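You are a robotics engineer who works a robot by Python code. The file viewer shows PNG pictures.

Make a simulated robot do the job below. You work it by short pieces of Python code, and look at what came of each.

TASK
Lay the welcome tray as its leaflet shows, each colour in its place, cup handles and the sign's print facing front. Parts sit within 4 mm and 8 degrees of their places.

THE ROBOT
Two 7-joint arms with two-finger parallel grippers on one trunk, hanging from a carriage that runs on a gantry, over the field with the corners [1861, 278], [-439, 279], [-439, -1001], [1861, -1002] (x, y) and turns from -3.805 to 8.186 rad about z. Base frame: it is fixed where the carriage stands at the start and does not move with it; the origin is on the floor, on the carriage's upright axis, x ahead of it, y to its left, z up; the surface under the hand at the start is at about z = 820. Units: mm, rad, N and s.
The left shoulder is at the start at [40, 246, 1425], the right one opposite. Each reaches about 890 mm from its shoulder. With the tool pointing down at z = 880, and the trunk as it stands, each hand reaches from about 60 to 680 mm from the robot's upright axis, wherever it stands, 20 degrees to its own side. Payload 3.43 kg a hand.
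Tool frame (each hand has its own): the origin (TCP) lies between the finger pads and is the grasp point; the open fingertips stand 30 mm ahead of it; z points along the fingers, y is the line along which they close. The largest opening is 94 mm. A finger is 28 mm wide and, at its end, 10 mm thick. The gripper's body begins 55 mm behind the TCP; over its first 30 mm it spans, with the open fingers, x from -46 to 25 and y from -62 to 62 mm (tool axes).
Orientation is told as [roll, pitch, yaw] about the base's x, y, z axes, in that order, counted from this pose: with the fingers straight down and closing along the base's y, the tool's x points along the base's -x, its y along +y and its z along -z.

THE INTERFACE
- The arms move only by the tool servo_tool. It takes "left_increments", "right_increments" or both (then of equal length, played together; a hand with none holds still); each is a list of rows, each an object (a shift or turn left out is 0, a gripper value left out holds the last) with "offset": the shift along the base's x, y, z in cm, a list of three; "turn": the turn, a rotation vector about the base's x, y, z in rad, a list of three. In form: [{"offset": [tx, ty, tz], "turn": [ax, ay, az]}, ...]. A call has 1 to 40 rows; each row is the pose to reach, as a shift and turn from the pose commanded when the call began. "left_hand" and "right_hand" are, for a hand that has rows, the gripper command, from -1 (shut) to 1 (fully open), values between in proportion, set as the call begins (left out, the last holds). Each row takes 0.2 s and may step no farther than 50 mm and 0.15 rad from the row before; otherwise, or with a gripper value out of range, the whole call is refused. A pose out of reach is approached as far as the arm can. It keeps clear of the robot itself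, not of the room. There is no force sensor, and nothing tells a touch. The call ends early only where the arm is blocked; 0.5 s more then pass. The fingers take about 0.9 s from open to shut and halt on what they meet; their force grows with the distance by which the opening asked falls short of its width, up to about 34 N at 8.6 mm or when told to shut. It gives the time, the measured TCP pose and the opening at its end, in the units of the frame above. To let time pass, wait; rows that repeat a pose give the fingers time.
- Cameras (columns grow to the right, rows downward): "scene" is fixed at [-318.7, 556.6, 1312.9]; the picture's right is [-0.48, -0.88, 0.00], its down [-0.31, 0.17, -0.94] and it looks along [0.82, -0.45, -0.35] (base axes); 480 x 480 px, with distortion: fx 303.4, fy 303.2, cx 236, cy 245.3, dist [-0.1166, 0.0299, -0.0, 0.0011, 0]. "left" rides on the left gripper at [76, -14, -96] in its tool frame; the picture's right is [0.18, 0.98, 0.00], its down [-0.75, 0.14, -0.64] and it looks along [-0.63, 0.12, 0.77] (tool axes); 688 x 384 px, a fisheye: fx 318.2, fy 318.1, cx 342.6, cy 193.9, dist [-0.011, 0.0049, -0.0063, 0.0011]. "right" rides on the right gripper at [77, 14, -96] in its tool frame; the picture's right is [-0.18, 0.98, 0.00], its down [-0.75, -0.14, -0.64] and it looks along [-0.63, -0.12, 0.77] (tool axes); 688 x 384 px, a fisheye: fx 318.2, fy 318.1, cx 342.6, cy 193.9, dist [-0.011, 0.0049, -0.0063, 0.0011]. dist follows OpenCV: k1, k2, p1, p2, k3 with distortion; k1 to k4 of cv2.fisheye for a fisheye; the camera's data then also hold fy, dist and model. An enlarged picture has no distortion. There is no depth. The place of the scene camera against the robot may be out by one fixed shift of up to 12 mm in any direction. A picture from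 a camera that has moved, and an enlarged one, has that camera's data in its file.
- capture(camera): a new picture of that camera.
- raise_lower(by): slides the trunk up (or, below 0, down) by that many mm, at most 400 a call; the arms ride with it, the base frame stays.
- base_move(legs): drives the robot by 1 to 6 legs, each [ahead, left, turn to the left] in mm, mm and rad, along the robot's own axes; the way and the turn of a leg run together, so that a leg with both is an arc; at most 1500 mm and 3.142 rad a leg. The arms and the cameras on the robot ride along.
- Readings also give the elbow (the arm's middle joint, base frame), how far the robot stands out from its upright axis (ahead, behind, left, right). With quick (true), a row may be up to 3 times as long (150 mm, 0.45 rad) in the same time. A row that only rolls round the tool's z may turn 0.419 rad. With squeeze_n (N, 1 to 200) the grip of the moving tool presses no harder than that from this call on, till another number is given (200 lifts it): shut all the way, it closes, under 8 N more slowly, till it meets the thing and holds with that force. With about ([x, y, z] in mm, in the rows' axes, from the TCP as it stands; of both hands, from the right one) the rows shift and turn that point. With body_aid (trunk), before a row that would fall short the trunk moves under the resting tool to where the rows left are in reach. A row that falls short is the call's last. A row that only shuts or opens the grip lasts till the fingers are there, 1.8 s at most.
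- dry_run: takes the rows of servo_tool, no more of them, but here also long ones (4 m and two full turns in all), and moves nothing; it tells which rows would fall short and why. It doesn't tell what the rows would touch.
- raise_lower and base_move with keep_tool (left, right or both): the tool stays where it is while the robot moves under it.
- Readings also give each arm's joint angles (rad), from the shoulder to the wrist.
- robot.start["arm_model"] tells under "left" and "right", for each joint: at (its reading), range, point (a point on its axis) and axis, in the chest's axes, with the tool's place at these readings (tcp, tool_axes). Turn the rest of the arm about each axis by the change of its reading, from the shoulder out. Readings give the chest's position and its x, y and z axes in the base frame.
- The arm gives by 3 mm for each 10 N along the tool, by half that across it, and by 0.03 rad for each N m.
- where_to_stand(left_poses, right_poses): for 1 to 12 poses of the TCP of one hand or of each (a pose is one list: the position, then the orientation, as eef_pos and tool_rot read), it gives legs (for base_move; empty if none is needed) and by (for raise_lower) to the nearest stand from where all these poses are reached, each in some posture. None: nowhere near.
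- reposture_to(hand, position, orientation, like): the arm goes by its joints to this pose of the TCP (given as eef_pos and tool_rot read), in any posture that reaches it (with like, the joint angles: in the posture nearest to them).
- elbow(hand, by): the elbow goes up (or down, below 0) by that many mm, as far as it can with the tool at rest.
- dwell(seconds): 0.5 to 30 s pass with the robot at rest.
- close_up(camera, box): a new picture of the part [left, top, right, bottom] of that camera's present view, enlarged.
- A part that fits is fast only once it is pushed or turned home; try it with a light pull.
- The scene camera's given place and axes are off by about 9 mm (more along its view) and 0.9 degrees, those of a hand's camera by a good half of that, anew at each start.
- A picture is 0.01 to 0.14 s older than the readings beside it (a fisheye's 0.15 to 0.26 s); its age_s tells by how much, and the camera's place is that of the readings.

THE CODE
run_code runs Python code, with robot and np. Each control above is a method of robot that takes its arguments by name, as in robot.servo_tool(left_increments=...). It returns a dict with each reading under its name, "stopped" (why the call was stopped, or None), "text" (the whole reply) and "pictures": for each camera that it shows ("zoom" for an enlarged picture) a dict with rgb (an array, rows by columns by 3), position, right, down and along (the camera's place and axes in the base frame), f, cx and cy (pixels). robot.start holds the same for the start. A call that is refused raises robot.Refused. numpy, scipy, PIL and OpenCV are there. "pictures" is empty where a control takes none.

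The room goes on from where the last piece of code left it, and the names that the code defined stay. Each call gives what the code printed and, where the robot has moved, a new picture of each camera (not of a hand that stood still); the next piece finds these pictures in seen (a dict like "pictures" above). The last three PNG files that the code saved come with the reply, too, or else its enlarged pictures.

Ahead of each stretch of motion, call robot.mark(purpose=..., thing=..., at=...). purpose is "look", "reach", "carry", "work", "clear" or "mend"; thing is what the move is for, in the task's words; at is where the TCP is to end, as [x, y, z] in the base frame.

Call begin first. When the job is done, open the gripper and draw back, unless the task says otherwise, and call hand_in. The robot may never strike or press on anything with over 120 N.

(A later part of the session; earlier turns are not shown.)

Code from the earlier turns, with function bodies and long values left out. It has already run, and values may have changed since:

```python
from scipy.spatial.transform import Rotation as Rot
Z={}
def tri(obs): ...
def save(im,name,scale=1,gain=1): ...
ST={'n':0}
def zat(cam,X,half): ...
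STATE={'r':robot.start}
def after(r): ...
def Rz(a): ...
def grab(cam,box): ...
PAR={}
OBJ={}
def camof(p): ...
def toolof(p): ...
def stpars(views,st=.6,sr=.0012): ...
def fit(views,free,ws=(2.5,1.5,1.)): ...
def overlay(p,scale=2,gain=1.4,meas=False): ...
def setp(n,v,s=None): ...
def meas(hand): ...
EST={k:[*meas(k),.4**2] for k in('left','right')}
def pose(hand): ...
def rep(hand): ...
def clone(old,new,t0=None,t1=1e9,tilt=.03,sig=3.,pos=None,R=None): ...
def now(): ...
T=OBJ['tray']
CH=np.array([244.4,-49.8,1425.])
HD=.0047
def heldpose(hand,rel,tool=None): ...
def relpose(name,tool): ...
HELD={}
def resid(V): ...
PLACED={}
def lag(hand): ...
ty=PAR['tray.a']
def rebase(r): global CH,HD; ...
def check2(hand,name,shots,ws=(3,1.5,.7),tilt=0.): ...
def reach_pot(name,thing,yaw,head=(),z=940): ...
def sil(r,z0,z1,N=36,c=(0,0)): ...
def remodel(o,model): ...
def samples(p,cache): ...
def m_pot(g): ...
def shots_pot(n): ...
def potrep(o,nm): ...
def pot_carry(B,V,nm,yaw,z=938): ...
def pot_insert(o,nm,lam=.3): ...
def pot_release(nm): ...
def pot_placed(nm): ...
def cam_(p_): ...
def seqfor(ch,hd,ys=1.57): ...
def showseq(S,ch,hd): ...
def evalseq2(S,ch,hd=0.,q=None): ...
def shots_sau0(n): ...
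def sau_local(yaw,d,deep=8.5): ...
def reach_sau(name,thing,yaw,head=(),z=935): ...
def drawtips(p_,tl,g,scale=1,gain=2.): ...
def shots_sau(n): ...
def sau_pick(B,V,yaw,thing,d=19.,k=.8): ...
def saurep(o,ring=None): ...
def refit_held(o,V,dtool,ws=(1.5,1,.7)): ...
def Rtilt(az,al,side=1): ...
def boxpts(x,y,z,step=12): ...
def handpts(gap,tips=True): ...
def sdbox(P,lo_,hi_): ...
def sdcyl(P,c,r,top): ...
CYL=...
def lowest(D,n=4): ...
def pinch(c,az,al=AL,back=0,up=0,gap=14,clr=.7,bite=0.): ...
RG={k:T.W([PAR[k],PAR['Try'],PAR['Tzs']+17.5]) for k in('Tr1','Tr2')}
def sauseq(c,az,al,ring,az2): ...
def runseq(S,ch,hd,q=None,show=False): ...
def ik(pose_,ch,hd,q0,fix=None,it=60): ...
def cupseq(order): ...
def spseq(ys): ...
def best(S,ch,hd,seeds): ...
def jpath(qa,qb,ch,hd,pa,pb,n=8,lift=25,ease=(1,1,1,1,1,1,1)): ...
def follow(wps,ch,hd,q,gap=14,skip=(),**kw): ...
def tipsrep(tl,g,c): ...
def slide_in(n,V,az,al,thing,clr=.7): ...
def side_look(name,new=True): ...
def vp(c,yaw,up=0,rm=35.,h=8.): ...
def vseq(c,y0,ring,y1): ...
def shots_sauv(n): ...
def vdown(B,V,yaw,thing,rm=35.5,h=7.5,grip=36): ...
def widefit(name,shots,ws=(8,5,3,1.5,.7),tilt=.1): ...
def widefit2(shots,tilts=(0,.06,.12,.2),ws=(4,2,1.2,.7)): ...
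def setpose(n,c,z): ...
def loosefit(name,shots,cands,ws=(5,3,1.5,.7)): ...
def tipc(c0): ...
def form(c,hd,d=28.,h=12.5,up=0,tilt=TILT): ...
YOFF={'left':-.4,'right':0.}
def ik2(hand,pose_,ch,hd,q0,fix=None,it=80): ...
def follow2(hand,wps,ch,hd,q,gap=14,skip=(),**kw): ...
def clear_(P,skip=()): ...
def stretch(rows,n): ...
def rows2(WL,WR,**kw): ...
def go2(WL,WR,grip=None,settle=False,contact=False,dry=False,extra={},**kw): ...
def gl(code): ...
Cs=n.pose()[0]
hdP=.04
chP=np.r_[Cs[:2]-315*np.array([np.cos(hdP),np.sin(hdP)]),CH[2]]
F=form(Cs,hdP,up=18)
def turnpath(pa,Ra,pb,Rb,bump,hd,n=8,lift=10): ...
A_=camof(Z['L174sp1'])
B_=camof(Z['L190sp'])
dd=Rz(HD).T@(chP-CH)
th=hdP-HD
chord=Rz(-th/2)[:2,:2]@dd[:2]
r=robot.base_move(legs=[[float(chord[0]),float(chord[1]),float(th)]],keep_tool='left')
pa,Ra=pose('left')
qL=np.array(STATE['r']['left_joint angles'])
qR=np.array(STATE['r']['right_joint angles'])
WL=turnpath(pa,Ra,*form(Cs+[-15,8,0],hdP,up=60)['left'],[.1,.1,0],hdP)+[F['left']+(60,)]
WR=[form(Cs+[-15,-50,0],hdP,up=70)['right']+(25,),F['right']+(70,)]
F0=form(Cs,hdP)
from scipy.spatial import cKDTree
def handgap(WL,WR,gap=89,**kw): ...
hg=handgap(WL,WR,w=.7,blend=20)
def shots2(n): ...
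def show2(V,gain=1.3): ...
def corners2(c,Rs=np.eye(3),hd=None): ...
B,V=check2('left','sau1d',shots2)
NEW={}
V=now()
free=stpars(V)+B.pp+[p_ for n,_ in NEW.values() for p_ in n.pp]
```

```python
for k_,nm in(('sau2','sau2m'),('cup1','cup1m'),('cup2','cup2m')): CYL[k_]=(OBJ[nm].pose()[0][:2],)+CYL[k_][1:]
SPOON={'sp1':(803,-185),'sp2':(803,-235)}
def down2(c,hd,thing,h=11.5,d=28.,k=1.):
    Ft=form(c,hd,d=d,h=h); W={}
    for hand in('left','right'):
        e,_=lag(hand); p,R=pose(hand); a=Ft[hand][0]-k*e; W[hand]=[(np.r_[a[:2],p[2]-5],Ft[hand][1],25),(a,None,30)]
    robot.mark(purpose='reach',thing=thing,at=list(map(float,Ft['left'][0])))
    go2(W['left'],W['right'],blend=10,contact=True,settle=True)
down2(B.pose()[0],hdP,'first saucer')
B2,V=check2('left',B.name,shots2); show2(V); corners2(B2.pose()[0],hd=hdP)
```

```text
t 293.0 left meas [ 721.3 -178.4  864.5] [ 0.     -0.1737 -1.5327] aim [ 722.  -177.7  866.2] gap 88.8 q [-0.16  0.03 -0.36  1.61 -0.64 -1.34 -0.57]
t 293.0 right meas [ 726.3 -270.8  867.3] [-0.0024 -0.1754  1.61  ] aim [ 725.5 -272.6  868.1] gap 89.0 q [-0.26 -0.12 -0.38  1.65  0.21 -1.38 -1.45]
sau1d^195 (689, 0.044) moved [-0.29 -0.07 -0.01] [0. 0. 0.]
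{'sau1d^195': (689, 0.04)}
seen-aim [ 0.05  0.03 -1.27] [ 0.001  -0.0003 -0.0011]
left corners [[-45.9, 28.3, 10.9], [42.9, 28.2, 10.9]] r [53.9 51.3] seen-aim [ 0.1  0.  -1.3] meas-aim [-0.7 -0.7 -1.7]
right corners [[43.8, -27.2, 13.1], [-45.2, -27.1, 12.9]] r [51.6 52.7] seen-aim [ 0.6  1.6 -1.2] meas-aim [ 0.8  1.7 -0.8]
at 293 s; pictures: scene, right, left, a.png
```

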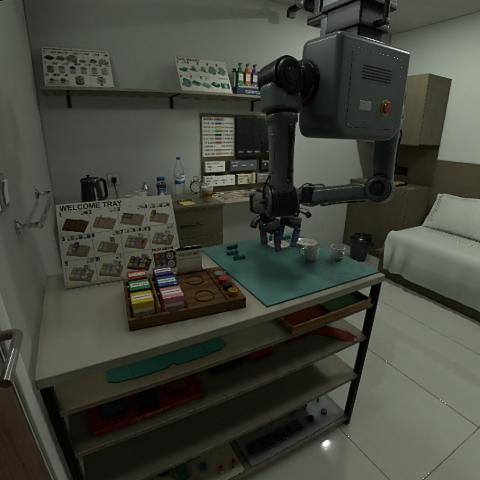

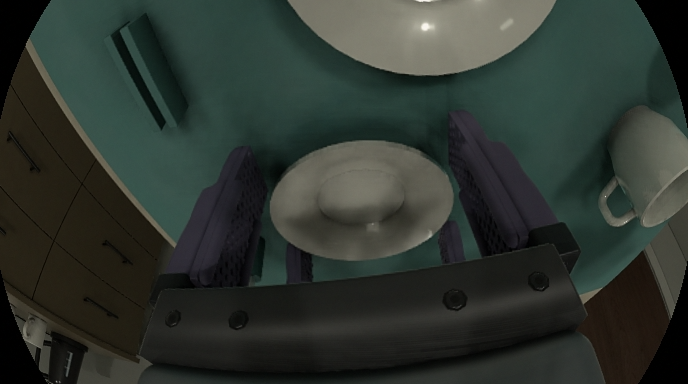

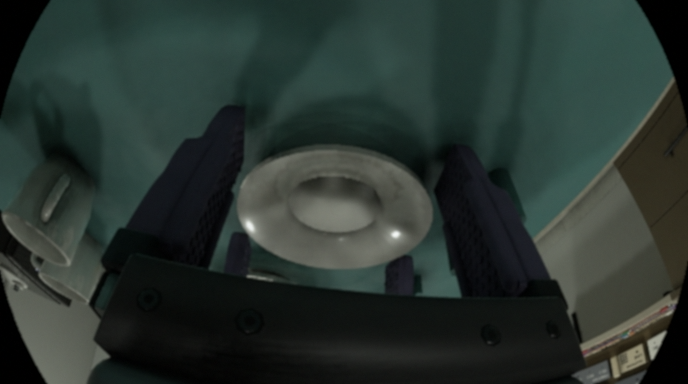

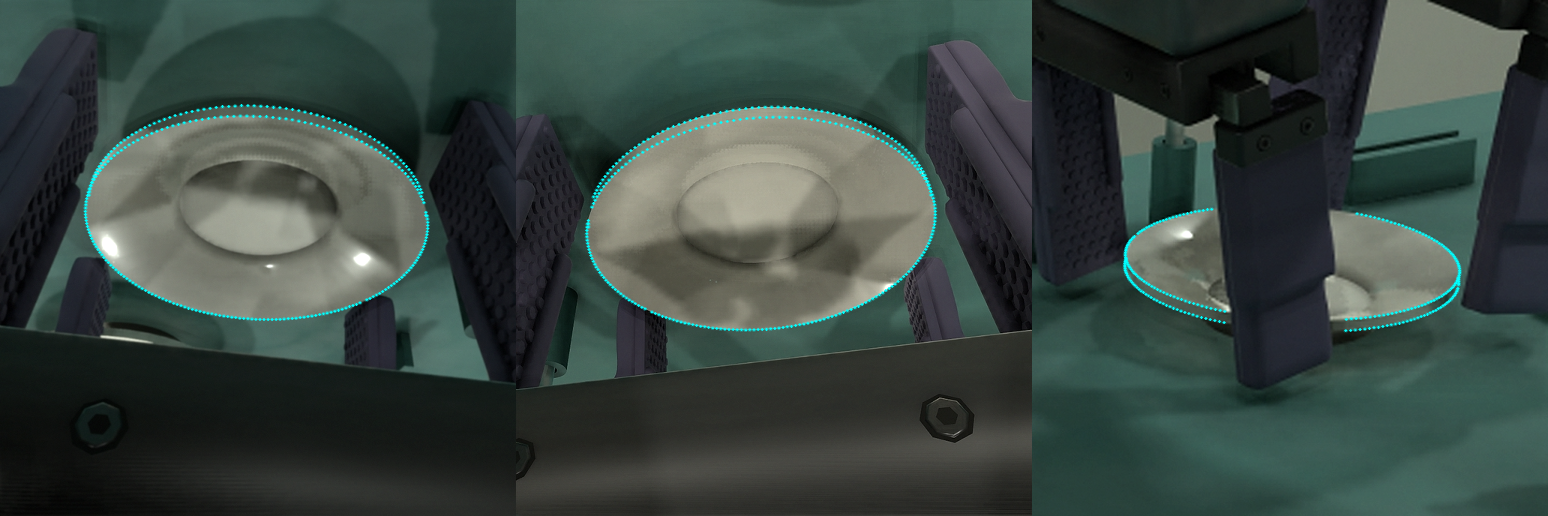

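```python
pr_,_=pose('right')
go2([],[(pr_-[0,0,1.7],None,20)],contact=True)
go2([],[],grip='shut',extra=dict(squeeze_n=9),contact=True,settle=True)
def look2(name,shots=shots2,ws=(3,1.5,.7),c0=None):
    c,R1=OBJ[name].pose(); n=clone(name,name.split('~')[0]+'~%d'%ST['n'],pos=c if c0 is None else c0,R=R1,t1=ST['n'],sig=4,tilt=.05); setp(n.name+'.a',0,1e-4); shots(n); V=now()
    print(fit(V,stpars(V)+n.pp,ws=ws)); resid(V); show2(V)
    tl=toolof([p for p in V if p['cam']=='left'][0]); HELD['left']=(n.name,relpose(n.name,tl)); return n,V
o,V=look2(B2.name); saurep(o); corners2(*o.pose(),hd=hdP)
```

```text
t 293.6 left meas [ 721.4 -178.5  864.6] [ 0.     -0.1738 -1.5327] aim [ 722.  -177.7  866.2] gap 88.8 q [-0.16  0.03 -0.36  1.61 -0.64 -1.34 -0.57]
t 293.6 right meas [ 727.  -271.7  865.7] [-0.0015 -0.1751  1.6088] aim [ 725.5 -272.6  866.4] gap 89.0 q [-0.26 -0.12 -0.37  1.64  0.21 -1.38 -1.45]
t 295.8 left meas [ 721.6 -178.2  864.9] [ 0.0006 -0.1693 -1.5288] aim [ 722.  -177.7  866.2] gap 77.1 q [-0.16  0.04 -0.36  1.61 -0.64 -1.34 -0.56]
t 295.8 right meas [ 726.4 -272.   865.4] [ 0.0003 -0.1699  1.608 ] aim [ 725.5 -272.6  866.4] gap 78.9 q [-0.25 -0.12 -0.38  1.64  0.22 -1.38 -1.45]
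(559, 0.05)
{'sau1d^195~198': (559, 0.05)}
sau1d^195~198 rim centre [ 724.1 -225.2  844.3] tilt [-0. -0.] foot in tray [ 277.08 -506.3   -27.83] 
left corners [[-38.9, 29.3, 10.8], [38.2, 29.5, 10.9]] r [48.7 48.3] seen-aim [ 0.2  0.7 -1.3] meas-aim [-0.4 -0.5 -1.2]
right corners [[40.1, -28.4, 11.1], [-38.8, -28.2, 11.1]] r [49.2 48. ] seen-aim [ 1.1  0.2 -1.3] meas-aim [ 0.9  0.6 -1. ]
at 296 s; pictures: scene, right, left, a.png
```

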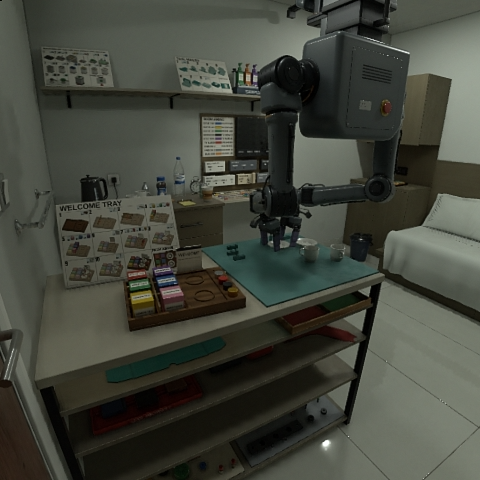

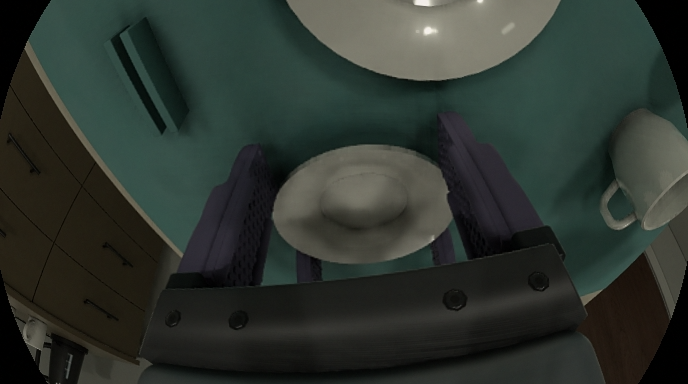

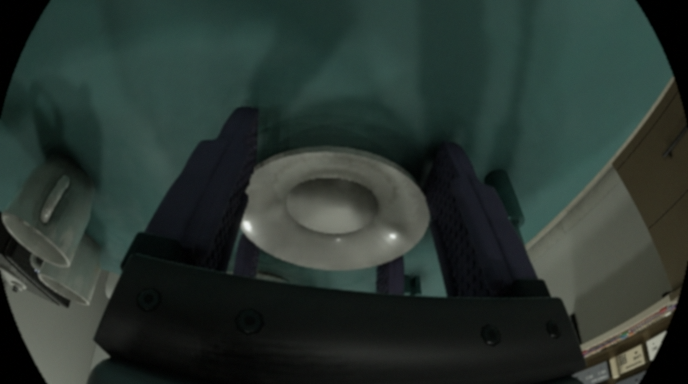

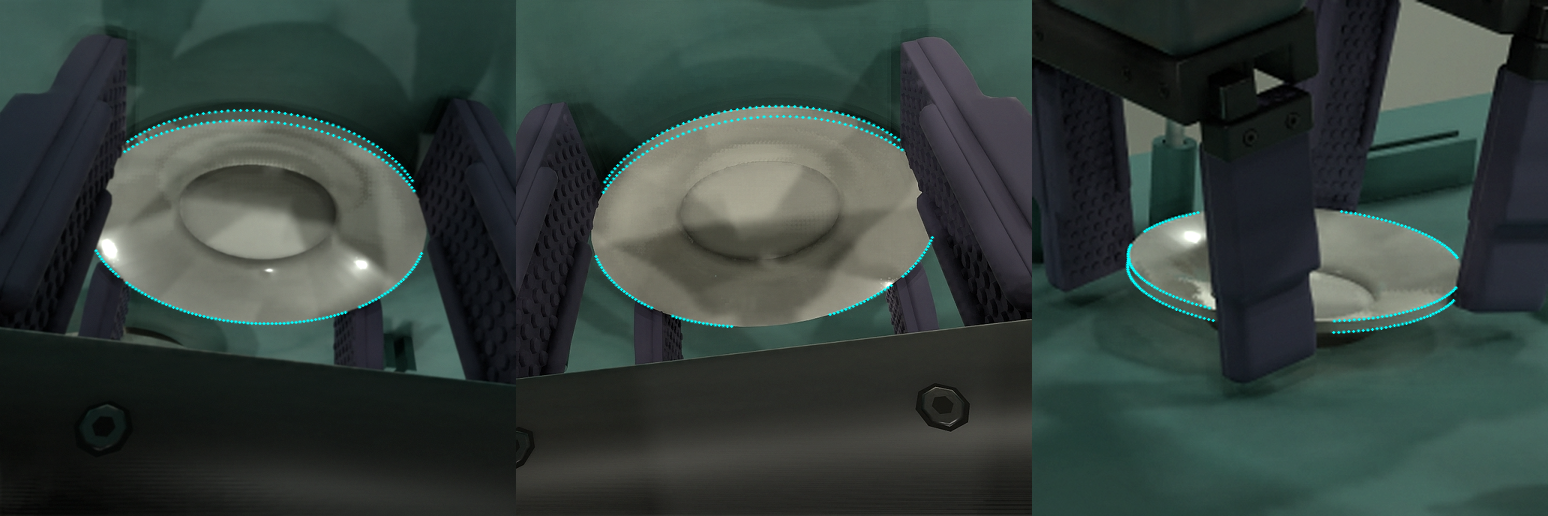

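```python
def trunk(by):
    global CH
    z0=STATE['r']['chest position'][2]; r=robot.raise_lower(by=float(by)); after(r); after(robot.dwell(seconds=.5))
    for k in('left','right'): EST[k][0]=EST[k][0]+[0,0,by]
    CH=CH+[0,0,by]; print(r['stopped'],'chest z',STATE['r']['chest position'][2],STATE['r']['trunk travel left (down, up)']); rep('left'); rep('right')
def held2(shots=shots2,ws=(3,1.5,.7)):
    name,rel=HELD['left']; c0,_=heldpose('left',rel,meas('left')); return look2(name,shots,ws,c0)
robot.mark(purpose='carry',thing='first saucer',at=list(map(float,form(RG['Tr1'],ty)['left'][0])))
trunk(12)
o,V=held2(); saurep(o); corners2(*o.pose(),hd=hdP)
```

```text
None chest z 1475.5 [-709.0, 72.0]
t 297.7 left meas [ 722.7 -176.8  876.4] [-0.0012 -0.1694 -1.5315] aim [ 722.  -177.7  878.2] gap 76.7 q [-0.15  0.04 -0.36  1.61 -0.65 -1.34 -0.55]
t 297.7 right meas [ 726.7 -273.1  878.1] [ 0.0005 -0.17    1.6072] aim [ 725.5 -272.6  878.4] gap 78.2 q [-0.25 -0.13 -0.38  1.64  0.26 -1.38 -1.5 ]
(613, 0.046)
{'sau1d^195~200': (575, 0.05), 'sau2m': (38, 0.04)}
sau1d^195~200 rim centre [ 725.  -225.4  856.1] tilt [0.    0.006] foot in tray [ 277.97 -506.5   -16.  ] 
left corners [[-38.4, 29.7, 10.9], [38.3, 29.6, 10.8]] r [48.6 48.4] seen-aim [ 1.5  0.8 -1.7] meas-aim [ 0.8  0.9 -1.8]
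right corners [[39.7, -28.7, 11.0], [-38.5, -28.4, 11.1]] r [48.9 47.9] seen-aim [ 1.9 -0.2 -1.4] meas-aim [ 1.2 -0.5 -0.3]
at 298 s; pictures: scene, right, left, a.png
```

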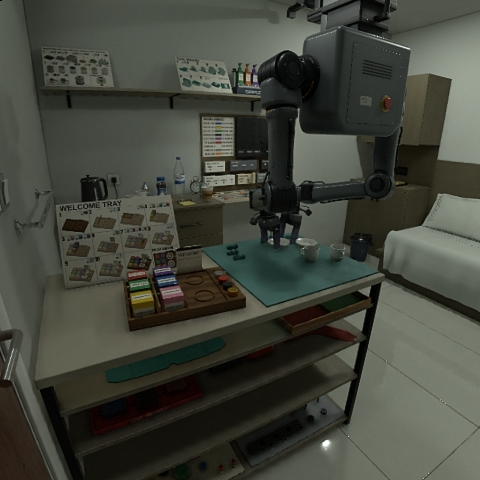

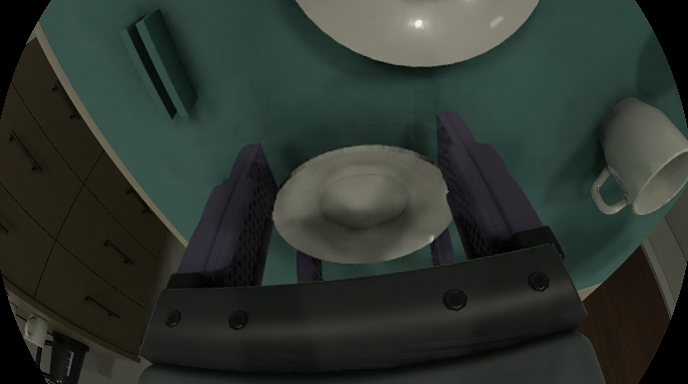

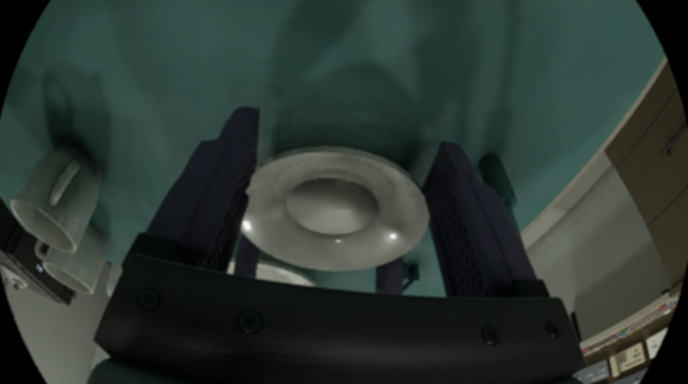

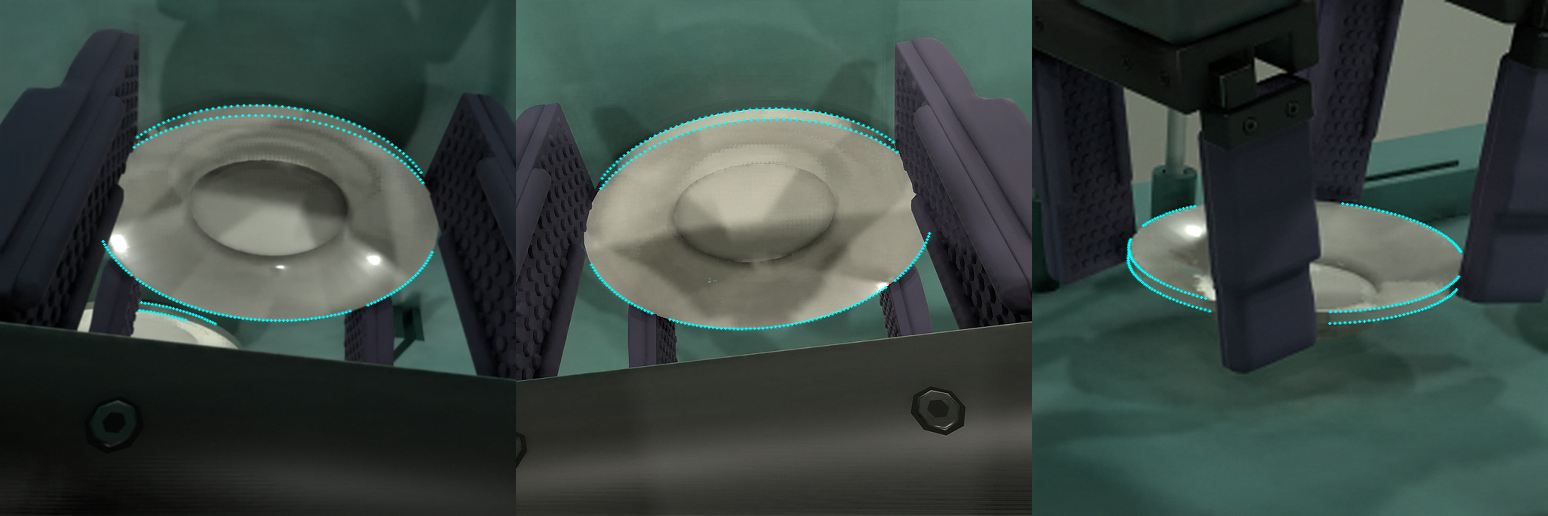

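```python
def legto(ch0,hd0,ch1,hd1):
    dd=Rz(hd0).T@np.r_[np.array(ch1[:2])-ch0[:2],0]; th=hd1-hd0; c=Rz(-th/2)@dd/(np.sinc(th/2/np.pi)); return [float(c[0]),float(c[1]),float(th)]
def drive(points,relc):
    "points: (place of the held centre, heading); relc: that centre in the chest's axes"
    L=[]; c,h=CH.copy(),HD
    for X,h1 in points:
        c1=np.r_[(np.array(X)-Rz(h1)@relc)[:2],CH[2]]; L.append(legto(c,h,c1,h1)); c,h=c1,h1
    print(np.round(L,3),'end',np.round(c)); 
    rel={k:(Rz(HD).T@(EST[k][0]-CH),Rz(HD).T@EST[k][1]) for k in('left','right')}
    r=robot.base_move(legs=L); print(r['stopped']); rebase(r); rep('right')
    for k in rel: EST[k]=[CH+Rz(HD)@rel[k][0],Rz(HD)@rel[k][1],.16]
def shots2t(n):
    shots2(n); zat('scene',[T.W([0,-60,0])],140); grab('left',[100,0,600,150]); grab('right',[100,0,600,150])
relc=Rz(HD).T@(o.pose()[0]-CH)
r=robot.raise_lower(by=55.); after(r); print(r['stopped'])
for k in('left','right'): EST[k][0]=EST[k][0]+[0,0,55]
CH=CH+[0,0,55]
drive([(T.W([44,-195,0]),-.09),(T.W([44,-62,0]),-.09)],relc)
o,V=held2(shots2t); saurep(o,'Tr1'); corners2(*o.pose(),hd=ty)
```

```text
None
[[-209.84   367.254   -0.122]
 [   2.065  132.984    0.   ]] end [ 223.  268. 1531.]
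None
chest [ 216.2  264.4 1529.9] -0.08549960057084979
t 303.4 left meas [534.5 286.1 932.1] [ 0.0013 -0.1672 -1.6482] aim [534.5 286.1 932.1] gap 75.7 q [-0.15  0.04 -0.37  1.61 -0.66 -1.34 -0.54]
t 303.4 right meas [528.1 190.  933.5] [-0.0038 -0.1723  1.4903] aim [528.1 190.  933.5] gap 77.2 q [-0.26 -0.13 -0.38  1.64  0.24 -1.38 -1.48]
(7269, 0.125)
{'sau1d^195~203': (886, 0.07), 'tray': (3818, 0.13), 'blue!': (444, 0.11), 'purple!': (512, 0.14), 'sh2!': (50, 0.09), 'pink!': (486, 0.14), 'rpot!': (15, 0.28), 'sign!': (264, 0.23), 'silver!': (19, 0.28), 'black!': (20, 0.57), 'long4': (407, 0.09), 'sh1!': (138, 0.24), 'ypot!': (15, 0.27), 'green!': (59, 0.13), 'red!': (136, 0.19)}
sau1d^195~203 rim centre [531.6 238.1 911.4] tilt [-0.     0.002] foot in tray [ 36.85 -65.82  39.28] (np.float64(55.95), np.float64(-57.87), np.float64(-6.14))
left corners [[-38.8, 28.8, 10.6], [36.9, 31.0, 10.7]] r [48.3 48.2] seen-aim [ 0.8 -0.2 -0.2] meas-aim [-0.3 -0.9  0.1]
right corners [[39.8, -28.1, 11.1], [-37.4, -29.8, 10.9]] r [48.7 47.8] seen-aim [ 0.9 -1.9 -0. ] meas-aim [ 0.9 -2.4  1.3]
at 303 s; pictures: scene, right, left, a.png
```

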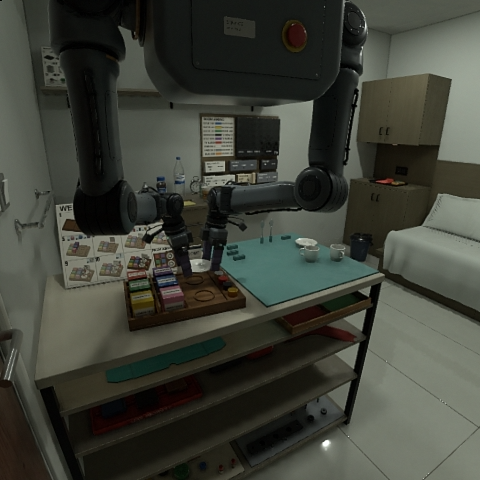

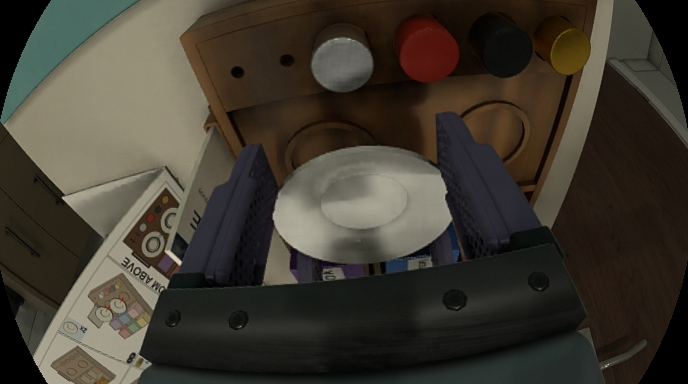

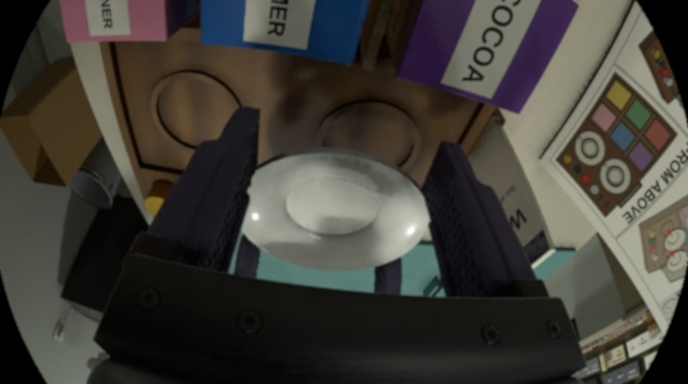

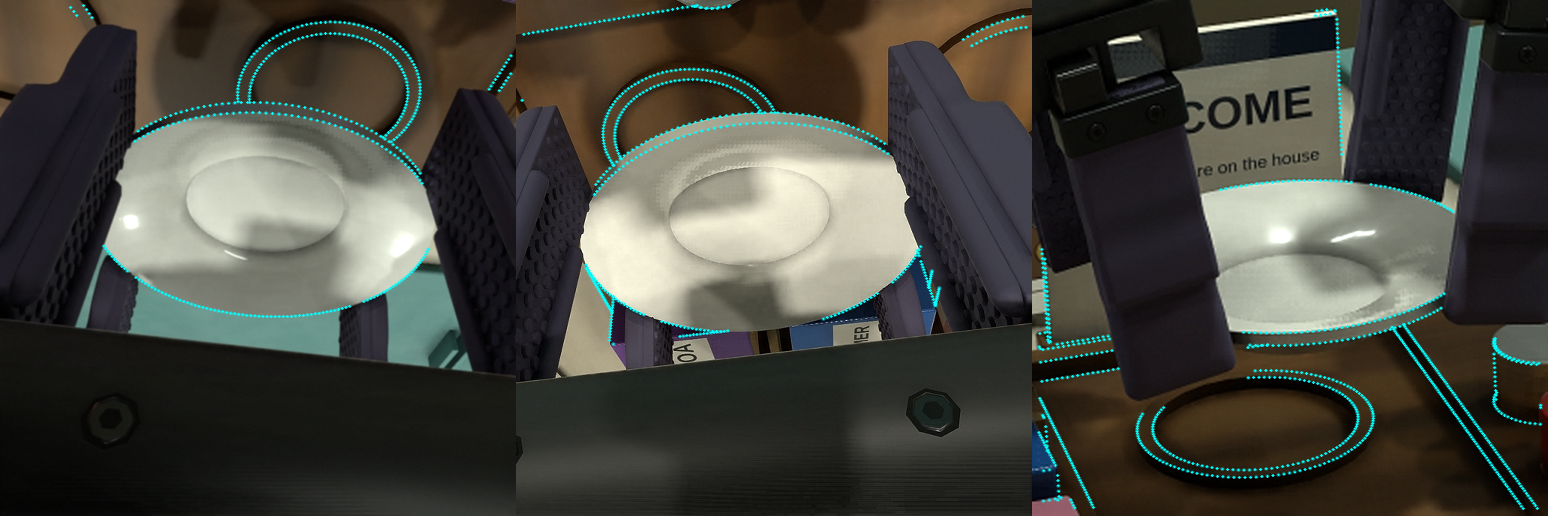

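```python
def move2(o,ring,zfoot,dyaw=0.,v=60,level=.7,vend=30,first=.2):
    c,Rs=o.pose(); foot=c-17.5*Rs[:,2]; tgt=T.W([PAR[ring],PAR['Try'],zfoot]); dt=tgt-foot
    tilt=np.cross(Rs[:,2],[0,0,1])*level; W={}
    for hand in('left','right'):
        p,R=pose(hand); Rr=Rz(dyaw); contact=p+R@[-14,0,26]
        a=c+Rr@(p-c)+dt+[0,0,np.cross(tilt,contact-c)[2]]
        W[hand]=[(np.r_[a[:2],p[2]+(a[2]-p[2])*first],Rr@R,v),(a,None,vend)]
    return W
W=move2(o,'Tr1',1.5,dyaw=-.028,v=45,vend=45)
for hand,m in(('left',1),('right',-1)):
    e,_=lag(hand); P=W[hand][1][0]+e-[0,0,5.6]+(handpts(STATE['r'][hand+'_finger_gap']+6)*[1,m,1])@W[hand][0][1].T; print(hand,lowest(clear_(P),6))
robot.mark(purpose='carry',thing='first saucer',at=list(map(float,W['left'][1][0]-[0,0,5.6])))
go2(W['left'],W['right'],blend=15,contact=True,settle=True)
o,V=held2(shots2t); saurep(o,'Tr1'); corners2(*o.pose(),hd=ty)
```

```text
left [('div', 1.7), ('wall', 1.8), ('trayB', 4.8), ('boxes', 5.6), ('floor', 7.9), ('sign', 8.0)]
right [('trayR', 2.1), ('trayB', 4.3), ('pots', 6.0), ('sign', 7.2), ('floor', 8.2), ('ring1', 19.7)]
t 305.9 left meas [556.4 292.5 894.6] [-0.0021 -0.1674 -1.6751] aim [556.  292.8 894.2] gap 75.3 q [-0.06  0.07 -0.4   1.43 -0.62 -1.22 -0.58]
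t 305.9 right meas [546.5 195.8 895.1] [-0.0052 -0.1675  1.4654] aim [545.7 198.4 894.4] gap 77.1 q [-0.18 -0.16 -0.33  1.46  0.16 -1.28 -1.41]
(6148, 0.115)
{'blue!': (692, 0.12), 'purple!': (619, 0.12), 'sau1d^195~205': (910, 0.06), 'sh1!': (81, 0.07), 'sign!': (108, 0.2), 'silver!': (20, 0.7), 'tray': (2728, 0.17), 'pink!': (417, 0.11), 'sh2!': (24, 0.09), 'black!': (27, 0.41), 'long4': (355, 0.07), 'rpot!': (20, 0.22), 'ypot!': (17, 0.15), 'green!': (37, 0.11), 'red!': (93, 0.12)}
sau1d^195~205 rim centre [551.6 243.8 874.1] tilt [-0.001  0.008] foot in tray [ 56.13 -58.15   1.93] (np.float64(55.95), np.float64(-57.87), np.float64(-6.14))
left corners [[-37.8, 30.1, 10.9], [37.5, 30.2, 10.6]] r [48.3 48.2] seen-aim [ 1.  -0.3  0.1] meas-aim [ 0.4 -0.3  0.3]
right corners [[39.1, -29.2, 11.0], [-38.0, -29.1, 10.9]] r [48.8 47.9] seen-aim [ 1.2 -2.3  0.6] meas-aim [ 0.7 -2.6  0.7]
at 306 s; pictures: scene, right, left, a.png
```

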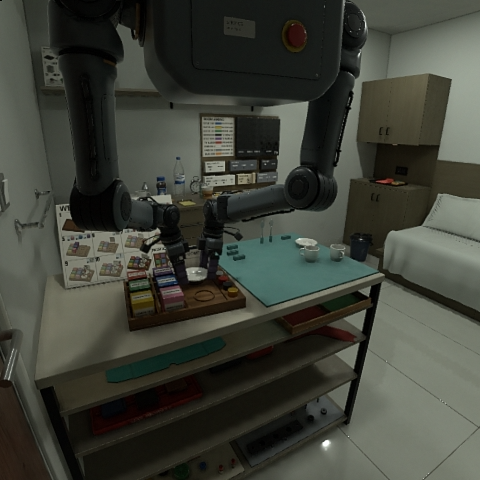

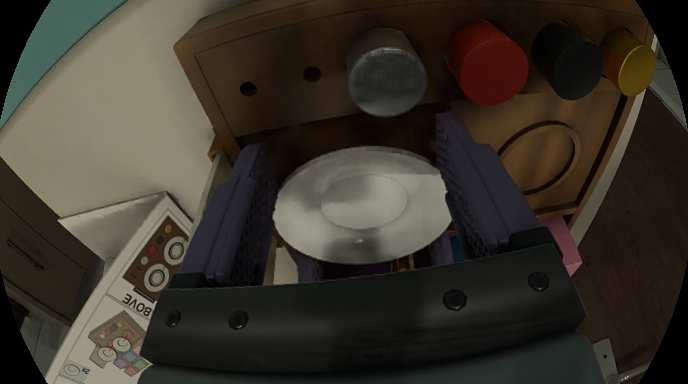

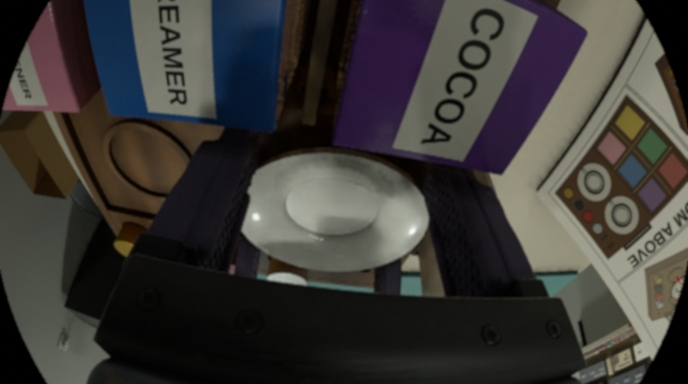

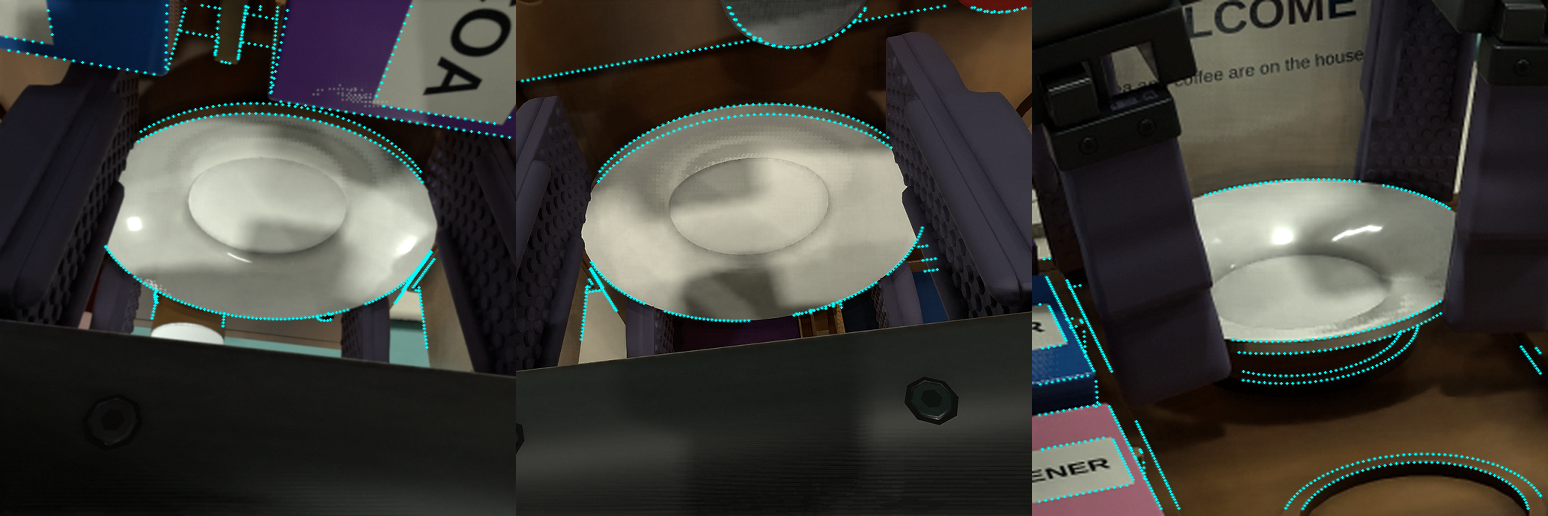

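```python
robot.mark(purpose='carry',thing='first saucer',at=list(map(float,pose('left')[0]-[0,0,6])))
trunk(-6.)
o,V=held2(shots2t); saurep(o,'Tr1'); corners2(*o.pose(),hd=ty)
```

```text
None chest z 1525.2 [-758.0, 23.0]
t 307.2 left meas [556.4 292.3 888.5] [-0.0023 -0.168  -1.6726] aim [556.  292.8 888.2] gap 75.3 q [-0.06  0.07 -0.4   1.43 -0.62 -1.22 -0.58]
t 307.2 right meas [546.5 196.3 890.5] [-0.0055 -0.1687  1.4655] aim [545.7 198.4 888.4] gap 77.1 q [-0.18 -0.16 -0.33  1.46  0.16 -1.28 -1.41]
(5953, 0.135)
{'blue!': (705, 0.13), 'purple!': (669, 0.13), 'sau1d^195~207': (818, 0.06), 'sh1!': (81, 0.06), 'sign!': (77, 0.19), 'tray': (2636, 0.19), 'pink!': (417, 0.13), 'sh2!': (24, 0.12), 'black!': (28, 0.38), 'long4': (345, 0.08), 'rpot!': (20, 0.28), 'silver!': (7, 0.26), 'ypot!': (15, 0.18), 'green!': (31, 0.13), 'red!': (80, 0.13)}
sau1d^195~207 rim centre [551.4 244.2 868.1] tilt [0.    0.011] foot in tray [ 55.89 -57.83  -4.07] (np.float64(55.95), np.float64(-57.87), np.float64(-6.14))
left corners [[-37.9, 30.1, 10.8], [37.4, 30.3, 10.7]] r [48.3 48.2] seen-aim [ 0.8  0.1 -0. ] meas-aim [ 0.4 -0.5  0.3]
right corners [[39.0, -29.1, 11.0], [-38.1, -29.1, 10.8]] r [48.7 47.9] seen-aim [ 1.  -1.9  0.6] meas-aim [ 0.8 -2.1  2.1]
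at 307 s; pictures: scene, right, left, a.png
```

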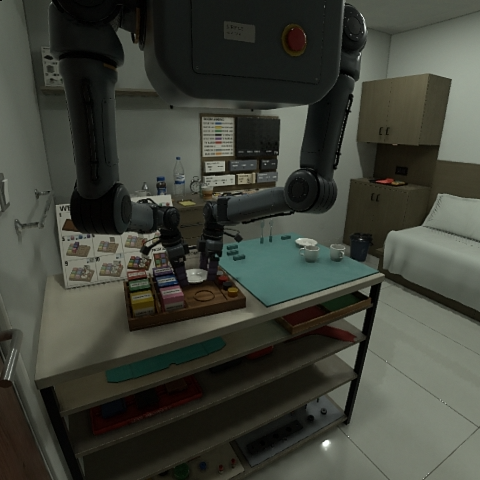

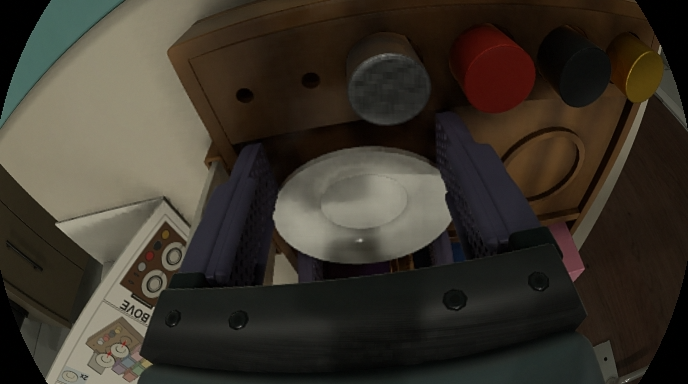

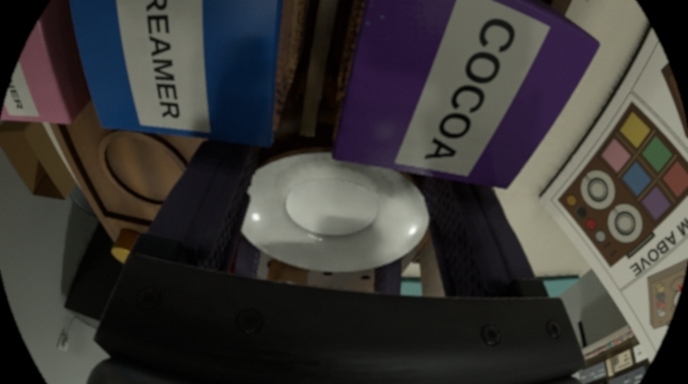

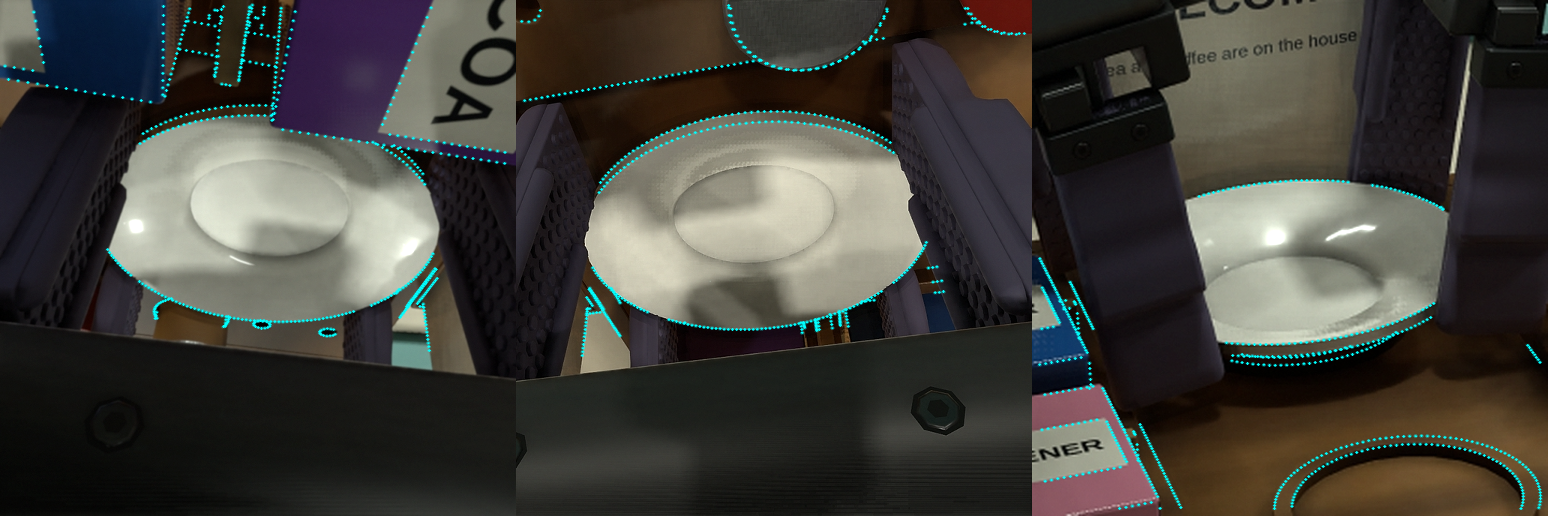

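```python
robot.mark(purpose='clear',thing='first saucer',at=list(map(float,pose('left')[0]+[0,0,50])))
go2([],[],grip=88,contact=True,settle=True)
nm=HELD.pop('left')[0]
n=clone(nm,'sauB!',pos=RG['Tr1'].copy(),R=np.eye(3),sig=2,tilt=.03); setp(n.name+'.a',0,1e-4); shots2t(n); V=now(); print(fit(V,stpars(V)+n.pp,ws=(2,1.2,.7))); resid(V); show2(V)
saurep(n,'Tr1'); corners2(*n.pose(),hd=ty); PLACED['sauB']=n
```

```text
t 308.7 left meas [556.8 289.8 889.3] [-0.0052 -0.1773 -1.6738] aim [556.  292.8 888.2] gap 87.6 q [-0.06  0.06 -0.39  1.42 -0.63 -1.22 -0.59]
t 308.7 right meas [547.6 198.4 889.8] [ 0.0038 -0.1721  1.4644] aim [545.7 198.4 888.4] gap 88.1 q [-0.18 -0.16 -0.33  1.46  0.16 -1.28 -1.41]
(5931, 0.138)
{'blue!': (708, 0.13), 'purple!': (660, 0.13), 'sauB!': (837, 0.13), 'sh1!': (86, 0.08), 'sign!': (65, 0.53), 'silver!': (15, 0.57), 'tray': (2628, 0.16), 'pink!': (430, 0.11), 'sh2!': (24, 0.07), 'black!': (27, 0.43), 'long4': (336, 0.07), 'rpot!': (20, 0.21), 'ypot!': (15, 0.18), 'green!': (13, 0.1), 'red!': (67, 0.15)}
sauB! rim centre [551.9 243.  866.2] tilt [-0.002 -0.001] foot in tray [ 56.46 -58.77  -5.94] (np.float64(55.95), np.float64(-57.87), np.float64(-6.14))
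left corners [[-43.8, 28.4, 12.9], [43.8, 28.6, 12.3]] r [52.2 52.3] seen-aim [ 1.3 -2.4  0.2] meas-aim [ 0.8 -2.9  1.1]
right corners [[44.4, -26.3, 13.5], [-43.7, -26.1, 14.0]] r [51.6 50.9] seen-aim [ 1.8 -0.2  1.2] meas-aim [ 1.9 -0.   1.4]
at 309 s; pictures: scene, right, left, a.png
```

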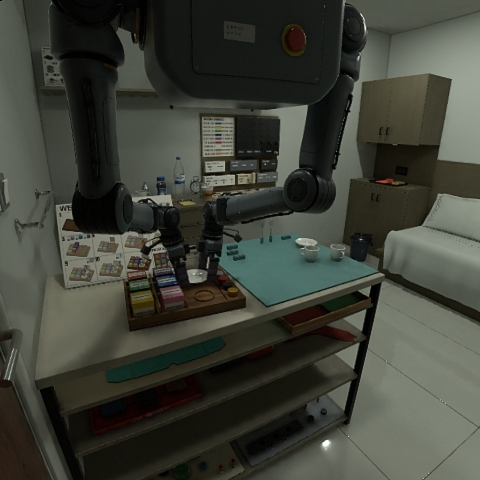

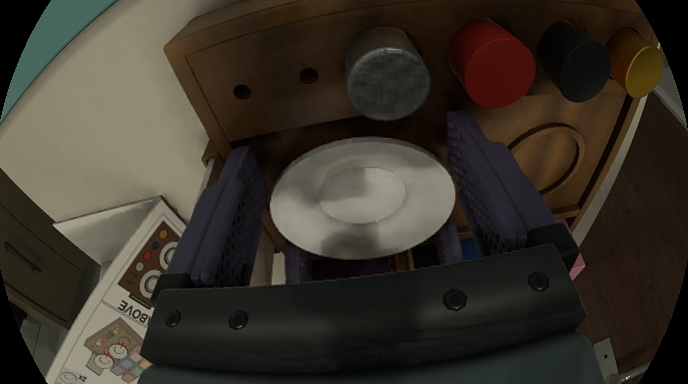

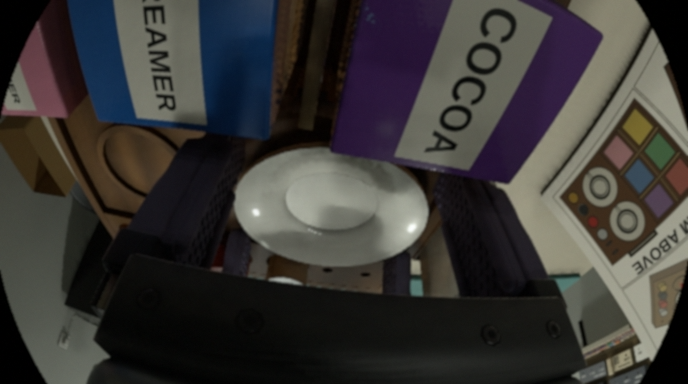

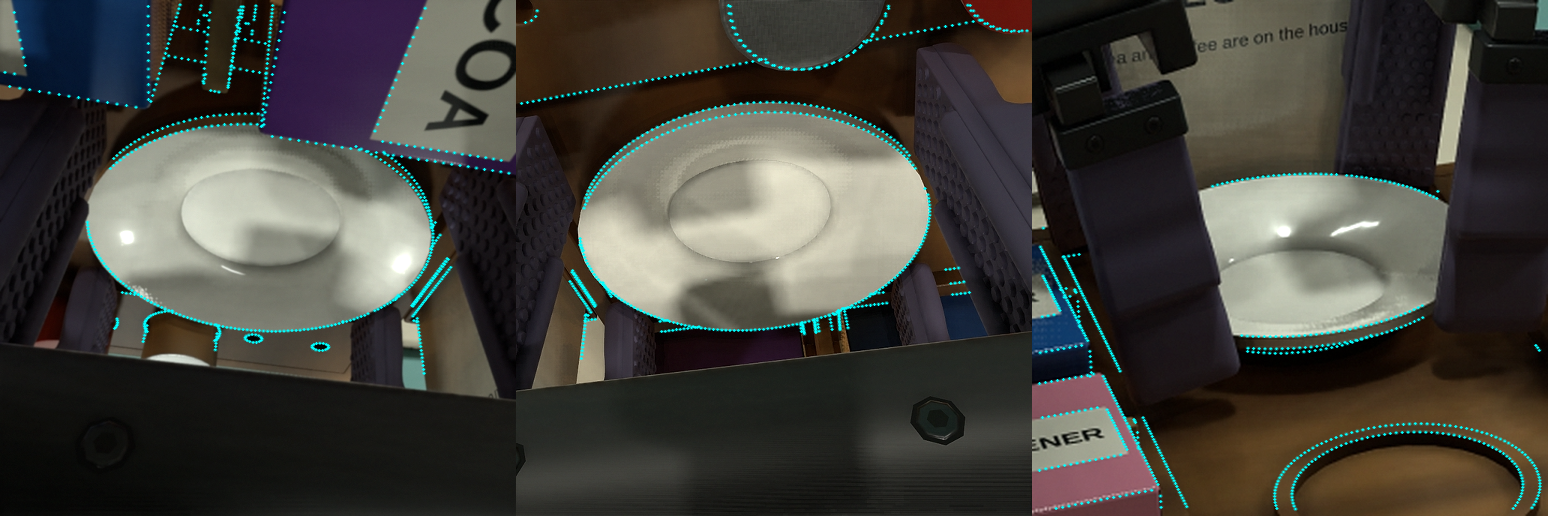

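```python
CYL.pop('sau1'); CYL['sauB']=(PLACED['sauB'].pose()[0][:2],50,866.3)
W={}
for hand,s in(('left',1),('right',-1)):
    p,R=pose(hand); W[hand]=[(p+Rz(ty)@[-.5,1.5*s,12],None,40),(p+Rz(ty)@[-6,1.5*s,52],None,90)]
go2(W['left'],W['right'],blend=15)
C2=OBJ['sau2m'].pose()[0]; hdF=ty
mid=(pose('left')[0]+pose('right')[0])/2; relc=Rz(HD).T@(mid-CH); print(relc)
robot.mark(purpose='reach',thing='second saucer',at=list(map(float,form(C2,hdF)['left'][0])))
drive([(T.W([48,-200,0]),-.075),(C2,-.06)],relc)
F=form(C2,hdF,up=18,h=11.5)
for hand in('left','right'):
    rows,s,D=follow2(hand,[F[hand]],CH,HD,np.array(STATE['r'][hand+'_joint angles']),gap=89); print(hand,np.round(F[hand][0]-pose(hand)[0],1),np.round(s[-1],2),lowest(D,3))
```

```text
t 310.3 left meas [549.9 292.6 942.3] [-0.0045 -0.1769 -1.6734] aim [550.2 294.9 940.2] gap 87.6 q [-0.14 -0.02 -0.26  1.62 -0.77 -1.4  -0.57]
t 310.3 right meas [540.6 198.8 942.4] [ 0.0016 -0.1722  1.4653] aim [539.6 197.5 940.4] gap 88.1 q [-0.22 -0.11 -0.4   1.66  0.19 -1.43 -1.38]
[ 329.06209697    9.94988304 -583.59576611]
[[  -4.718 -147.014    0.01 ]
 [ 190.687 -451.444    0.015]] end [ 360. -345. 1524.]
None
chest [ 358.2 -344.6 1524.7] -0.062138116128069576
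t 314.8 left meas [ 690.4 -308.5  941.8] [-0.0003 -0.1719 -1.6502] aim [ 690.4 -308.5  941.8] gap 87.6 q [-0.14 -0.01 -0.27  1.62 -0.76 -1.4  -0.56]
t 314.8 right meas [ 682.8 -403.4  943. ] [ 0.0027 -0.1729  1.4891] aim [ 682.8 -403.4  943. ] gap 88.1 q [-0.22 -0.11 -0.4   1.66  0.19 -1.43 -1.38]
left [  2.5  -1.8 -57.6] [-0.05  0.08 -0.42  1.41 -0.63 -1.2  -0.58  0.  ] [('sau2', 12.0), ('mat', 24.6), ('signholder', 35.9)]
right [  0.5   2.3 -57.8] [-0.19 -0.16 -0.32  1.45  0.16 -1.25 -1.39  0.  ] [('sau2', 12.1), ('mat', 24.6), ('signholder', 54.0)]
at 315 s; pictures: scene, right, left
```

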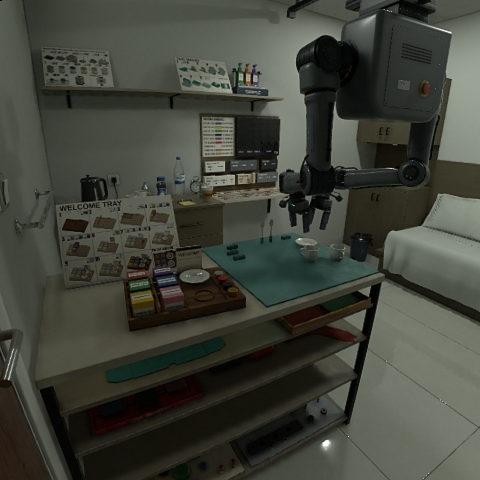

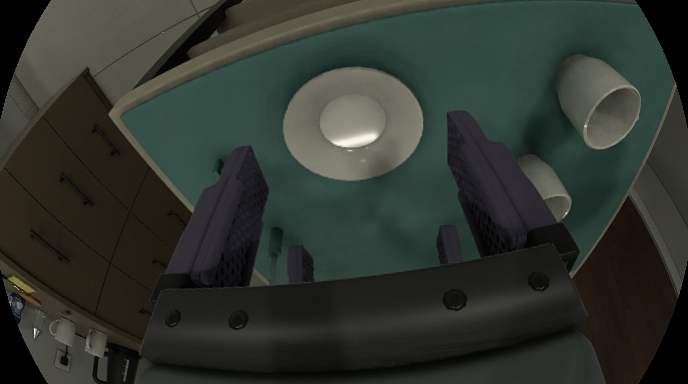

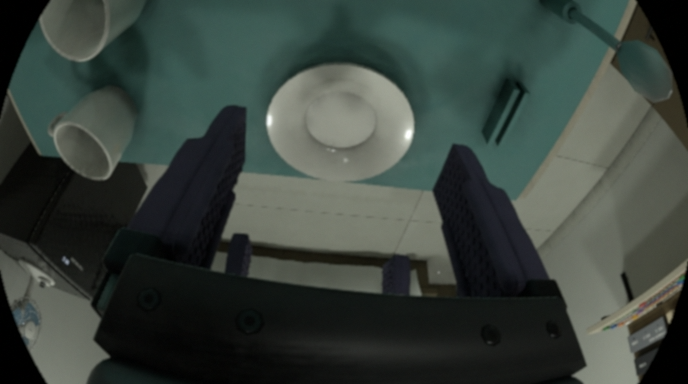

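```python
B,V=check2('left','sau2m',shots2); corners2(B.pose()[0],hd=hdF)
Ft=form(B.pose()[0],hdF,h=11.2,up=60); W={}
for hand in('left','right'):
    e,_=lag(hand); p,R=pose(hand); a=Ft[hand][0]-.6*e; W[hand]=[(np.r_[a[:2],p[2]-4],Ft[hand][1],30),(a,None,40)]
go2(W['left'],W['right'],grip=90,blend=10,contact=True,settle=True)
B2,V=check2('left',B.name,shots2); show2(V); corners2(B2.pose()[0],hd=hdF)
```

```text
sau2m^212 (689, 0.1) moved [-0.04 -0.15  0.03] [0. 0. 0.]
{'sau2m^212': (653, 0.1), 'cup1m': (36, 0.18)}
seen-aim [-0.04 -2.4   0.15] [ 0.0045 -0.0002  0.0026]
left corners [[-46.0, 26.3, 87.1], [41.6, 28.6, 87.2]] r [53.  50.4] seen-aim [-0.3 -2.4  0.1] meas-aim [-1.  -2.2  0.8]
right corners [[43.2, -28.4, 88.6], [-44.9, -30.6, 88.8]] r [51.7 54.3] seen-aim [-0.   0.8  1.5] meas-aim [-0.3  0.5  1.8]
t 317.2 left meas [ 692.9 -307.   926.1] [-0.0007 -0.171  -1.6723] aim [ 694.1 -306.9  925.1] gap 92.5 q [-0.11  0.02 -0.31  1.56 -0.74 -1.35 -0.57]
t 317.2 right meas [ 684.9 -401.6  927. ] [ 0.0049 -0.1729  1.4655] aim [ 683.6 -402.2  924.2] gap 90.1 q [-0.21 -0.13 -0.38  1.6   0.19 -1.38 -1.37]
sau2m^214 (701, 0.051) moved [-0.11  0.08  0.06] [0. 0. 0.]
{'sau2m^214': (662, 0.05), 'cup1m': (39, 0.22)}
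seen-aim [-0.65 -0.11  0.84] [0.0041 0.0004 0.0027]
left corners [[-46.7, 29.2, 71.8], [45.8, 29.5, 71.8]] r [55.1 54.5] seen-aim [-0.7 -0.   0.8] meas-aim [-1.2 -0.2  1. ]
right corners [[46.5, -28.5, 71.7], [-43.6, -28.6, 72.2]] r [54.6 52.1] seen-aim [ 1.5 -0.2  1.7] meas-aim [1.3 0.6 2.8]
at 317 s; pictures: scene, right, left, a.png
```

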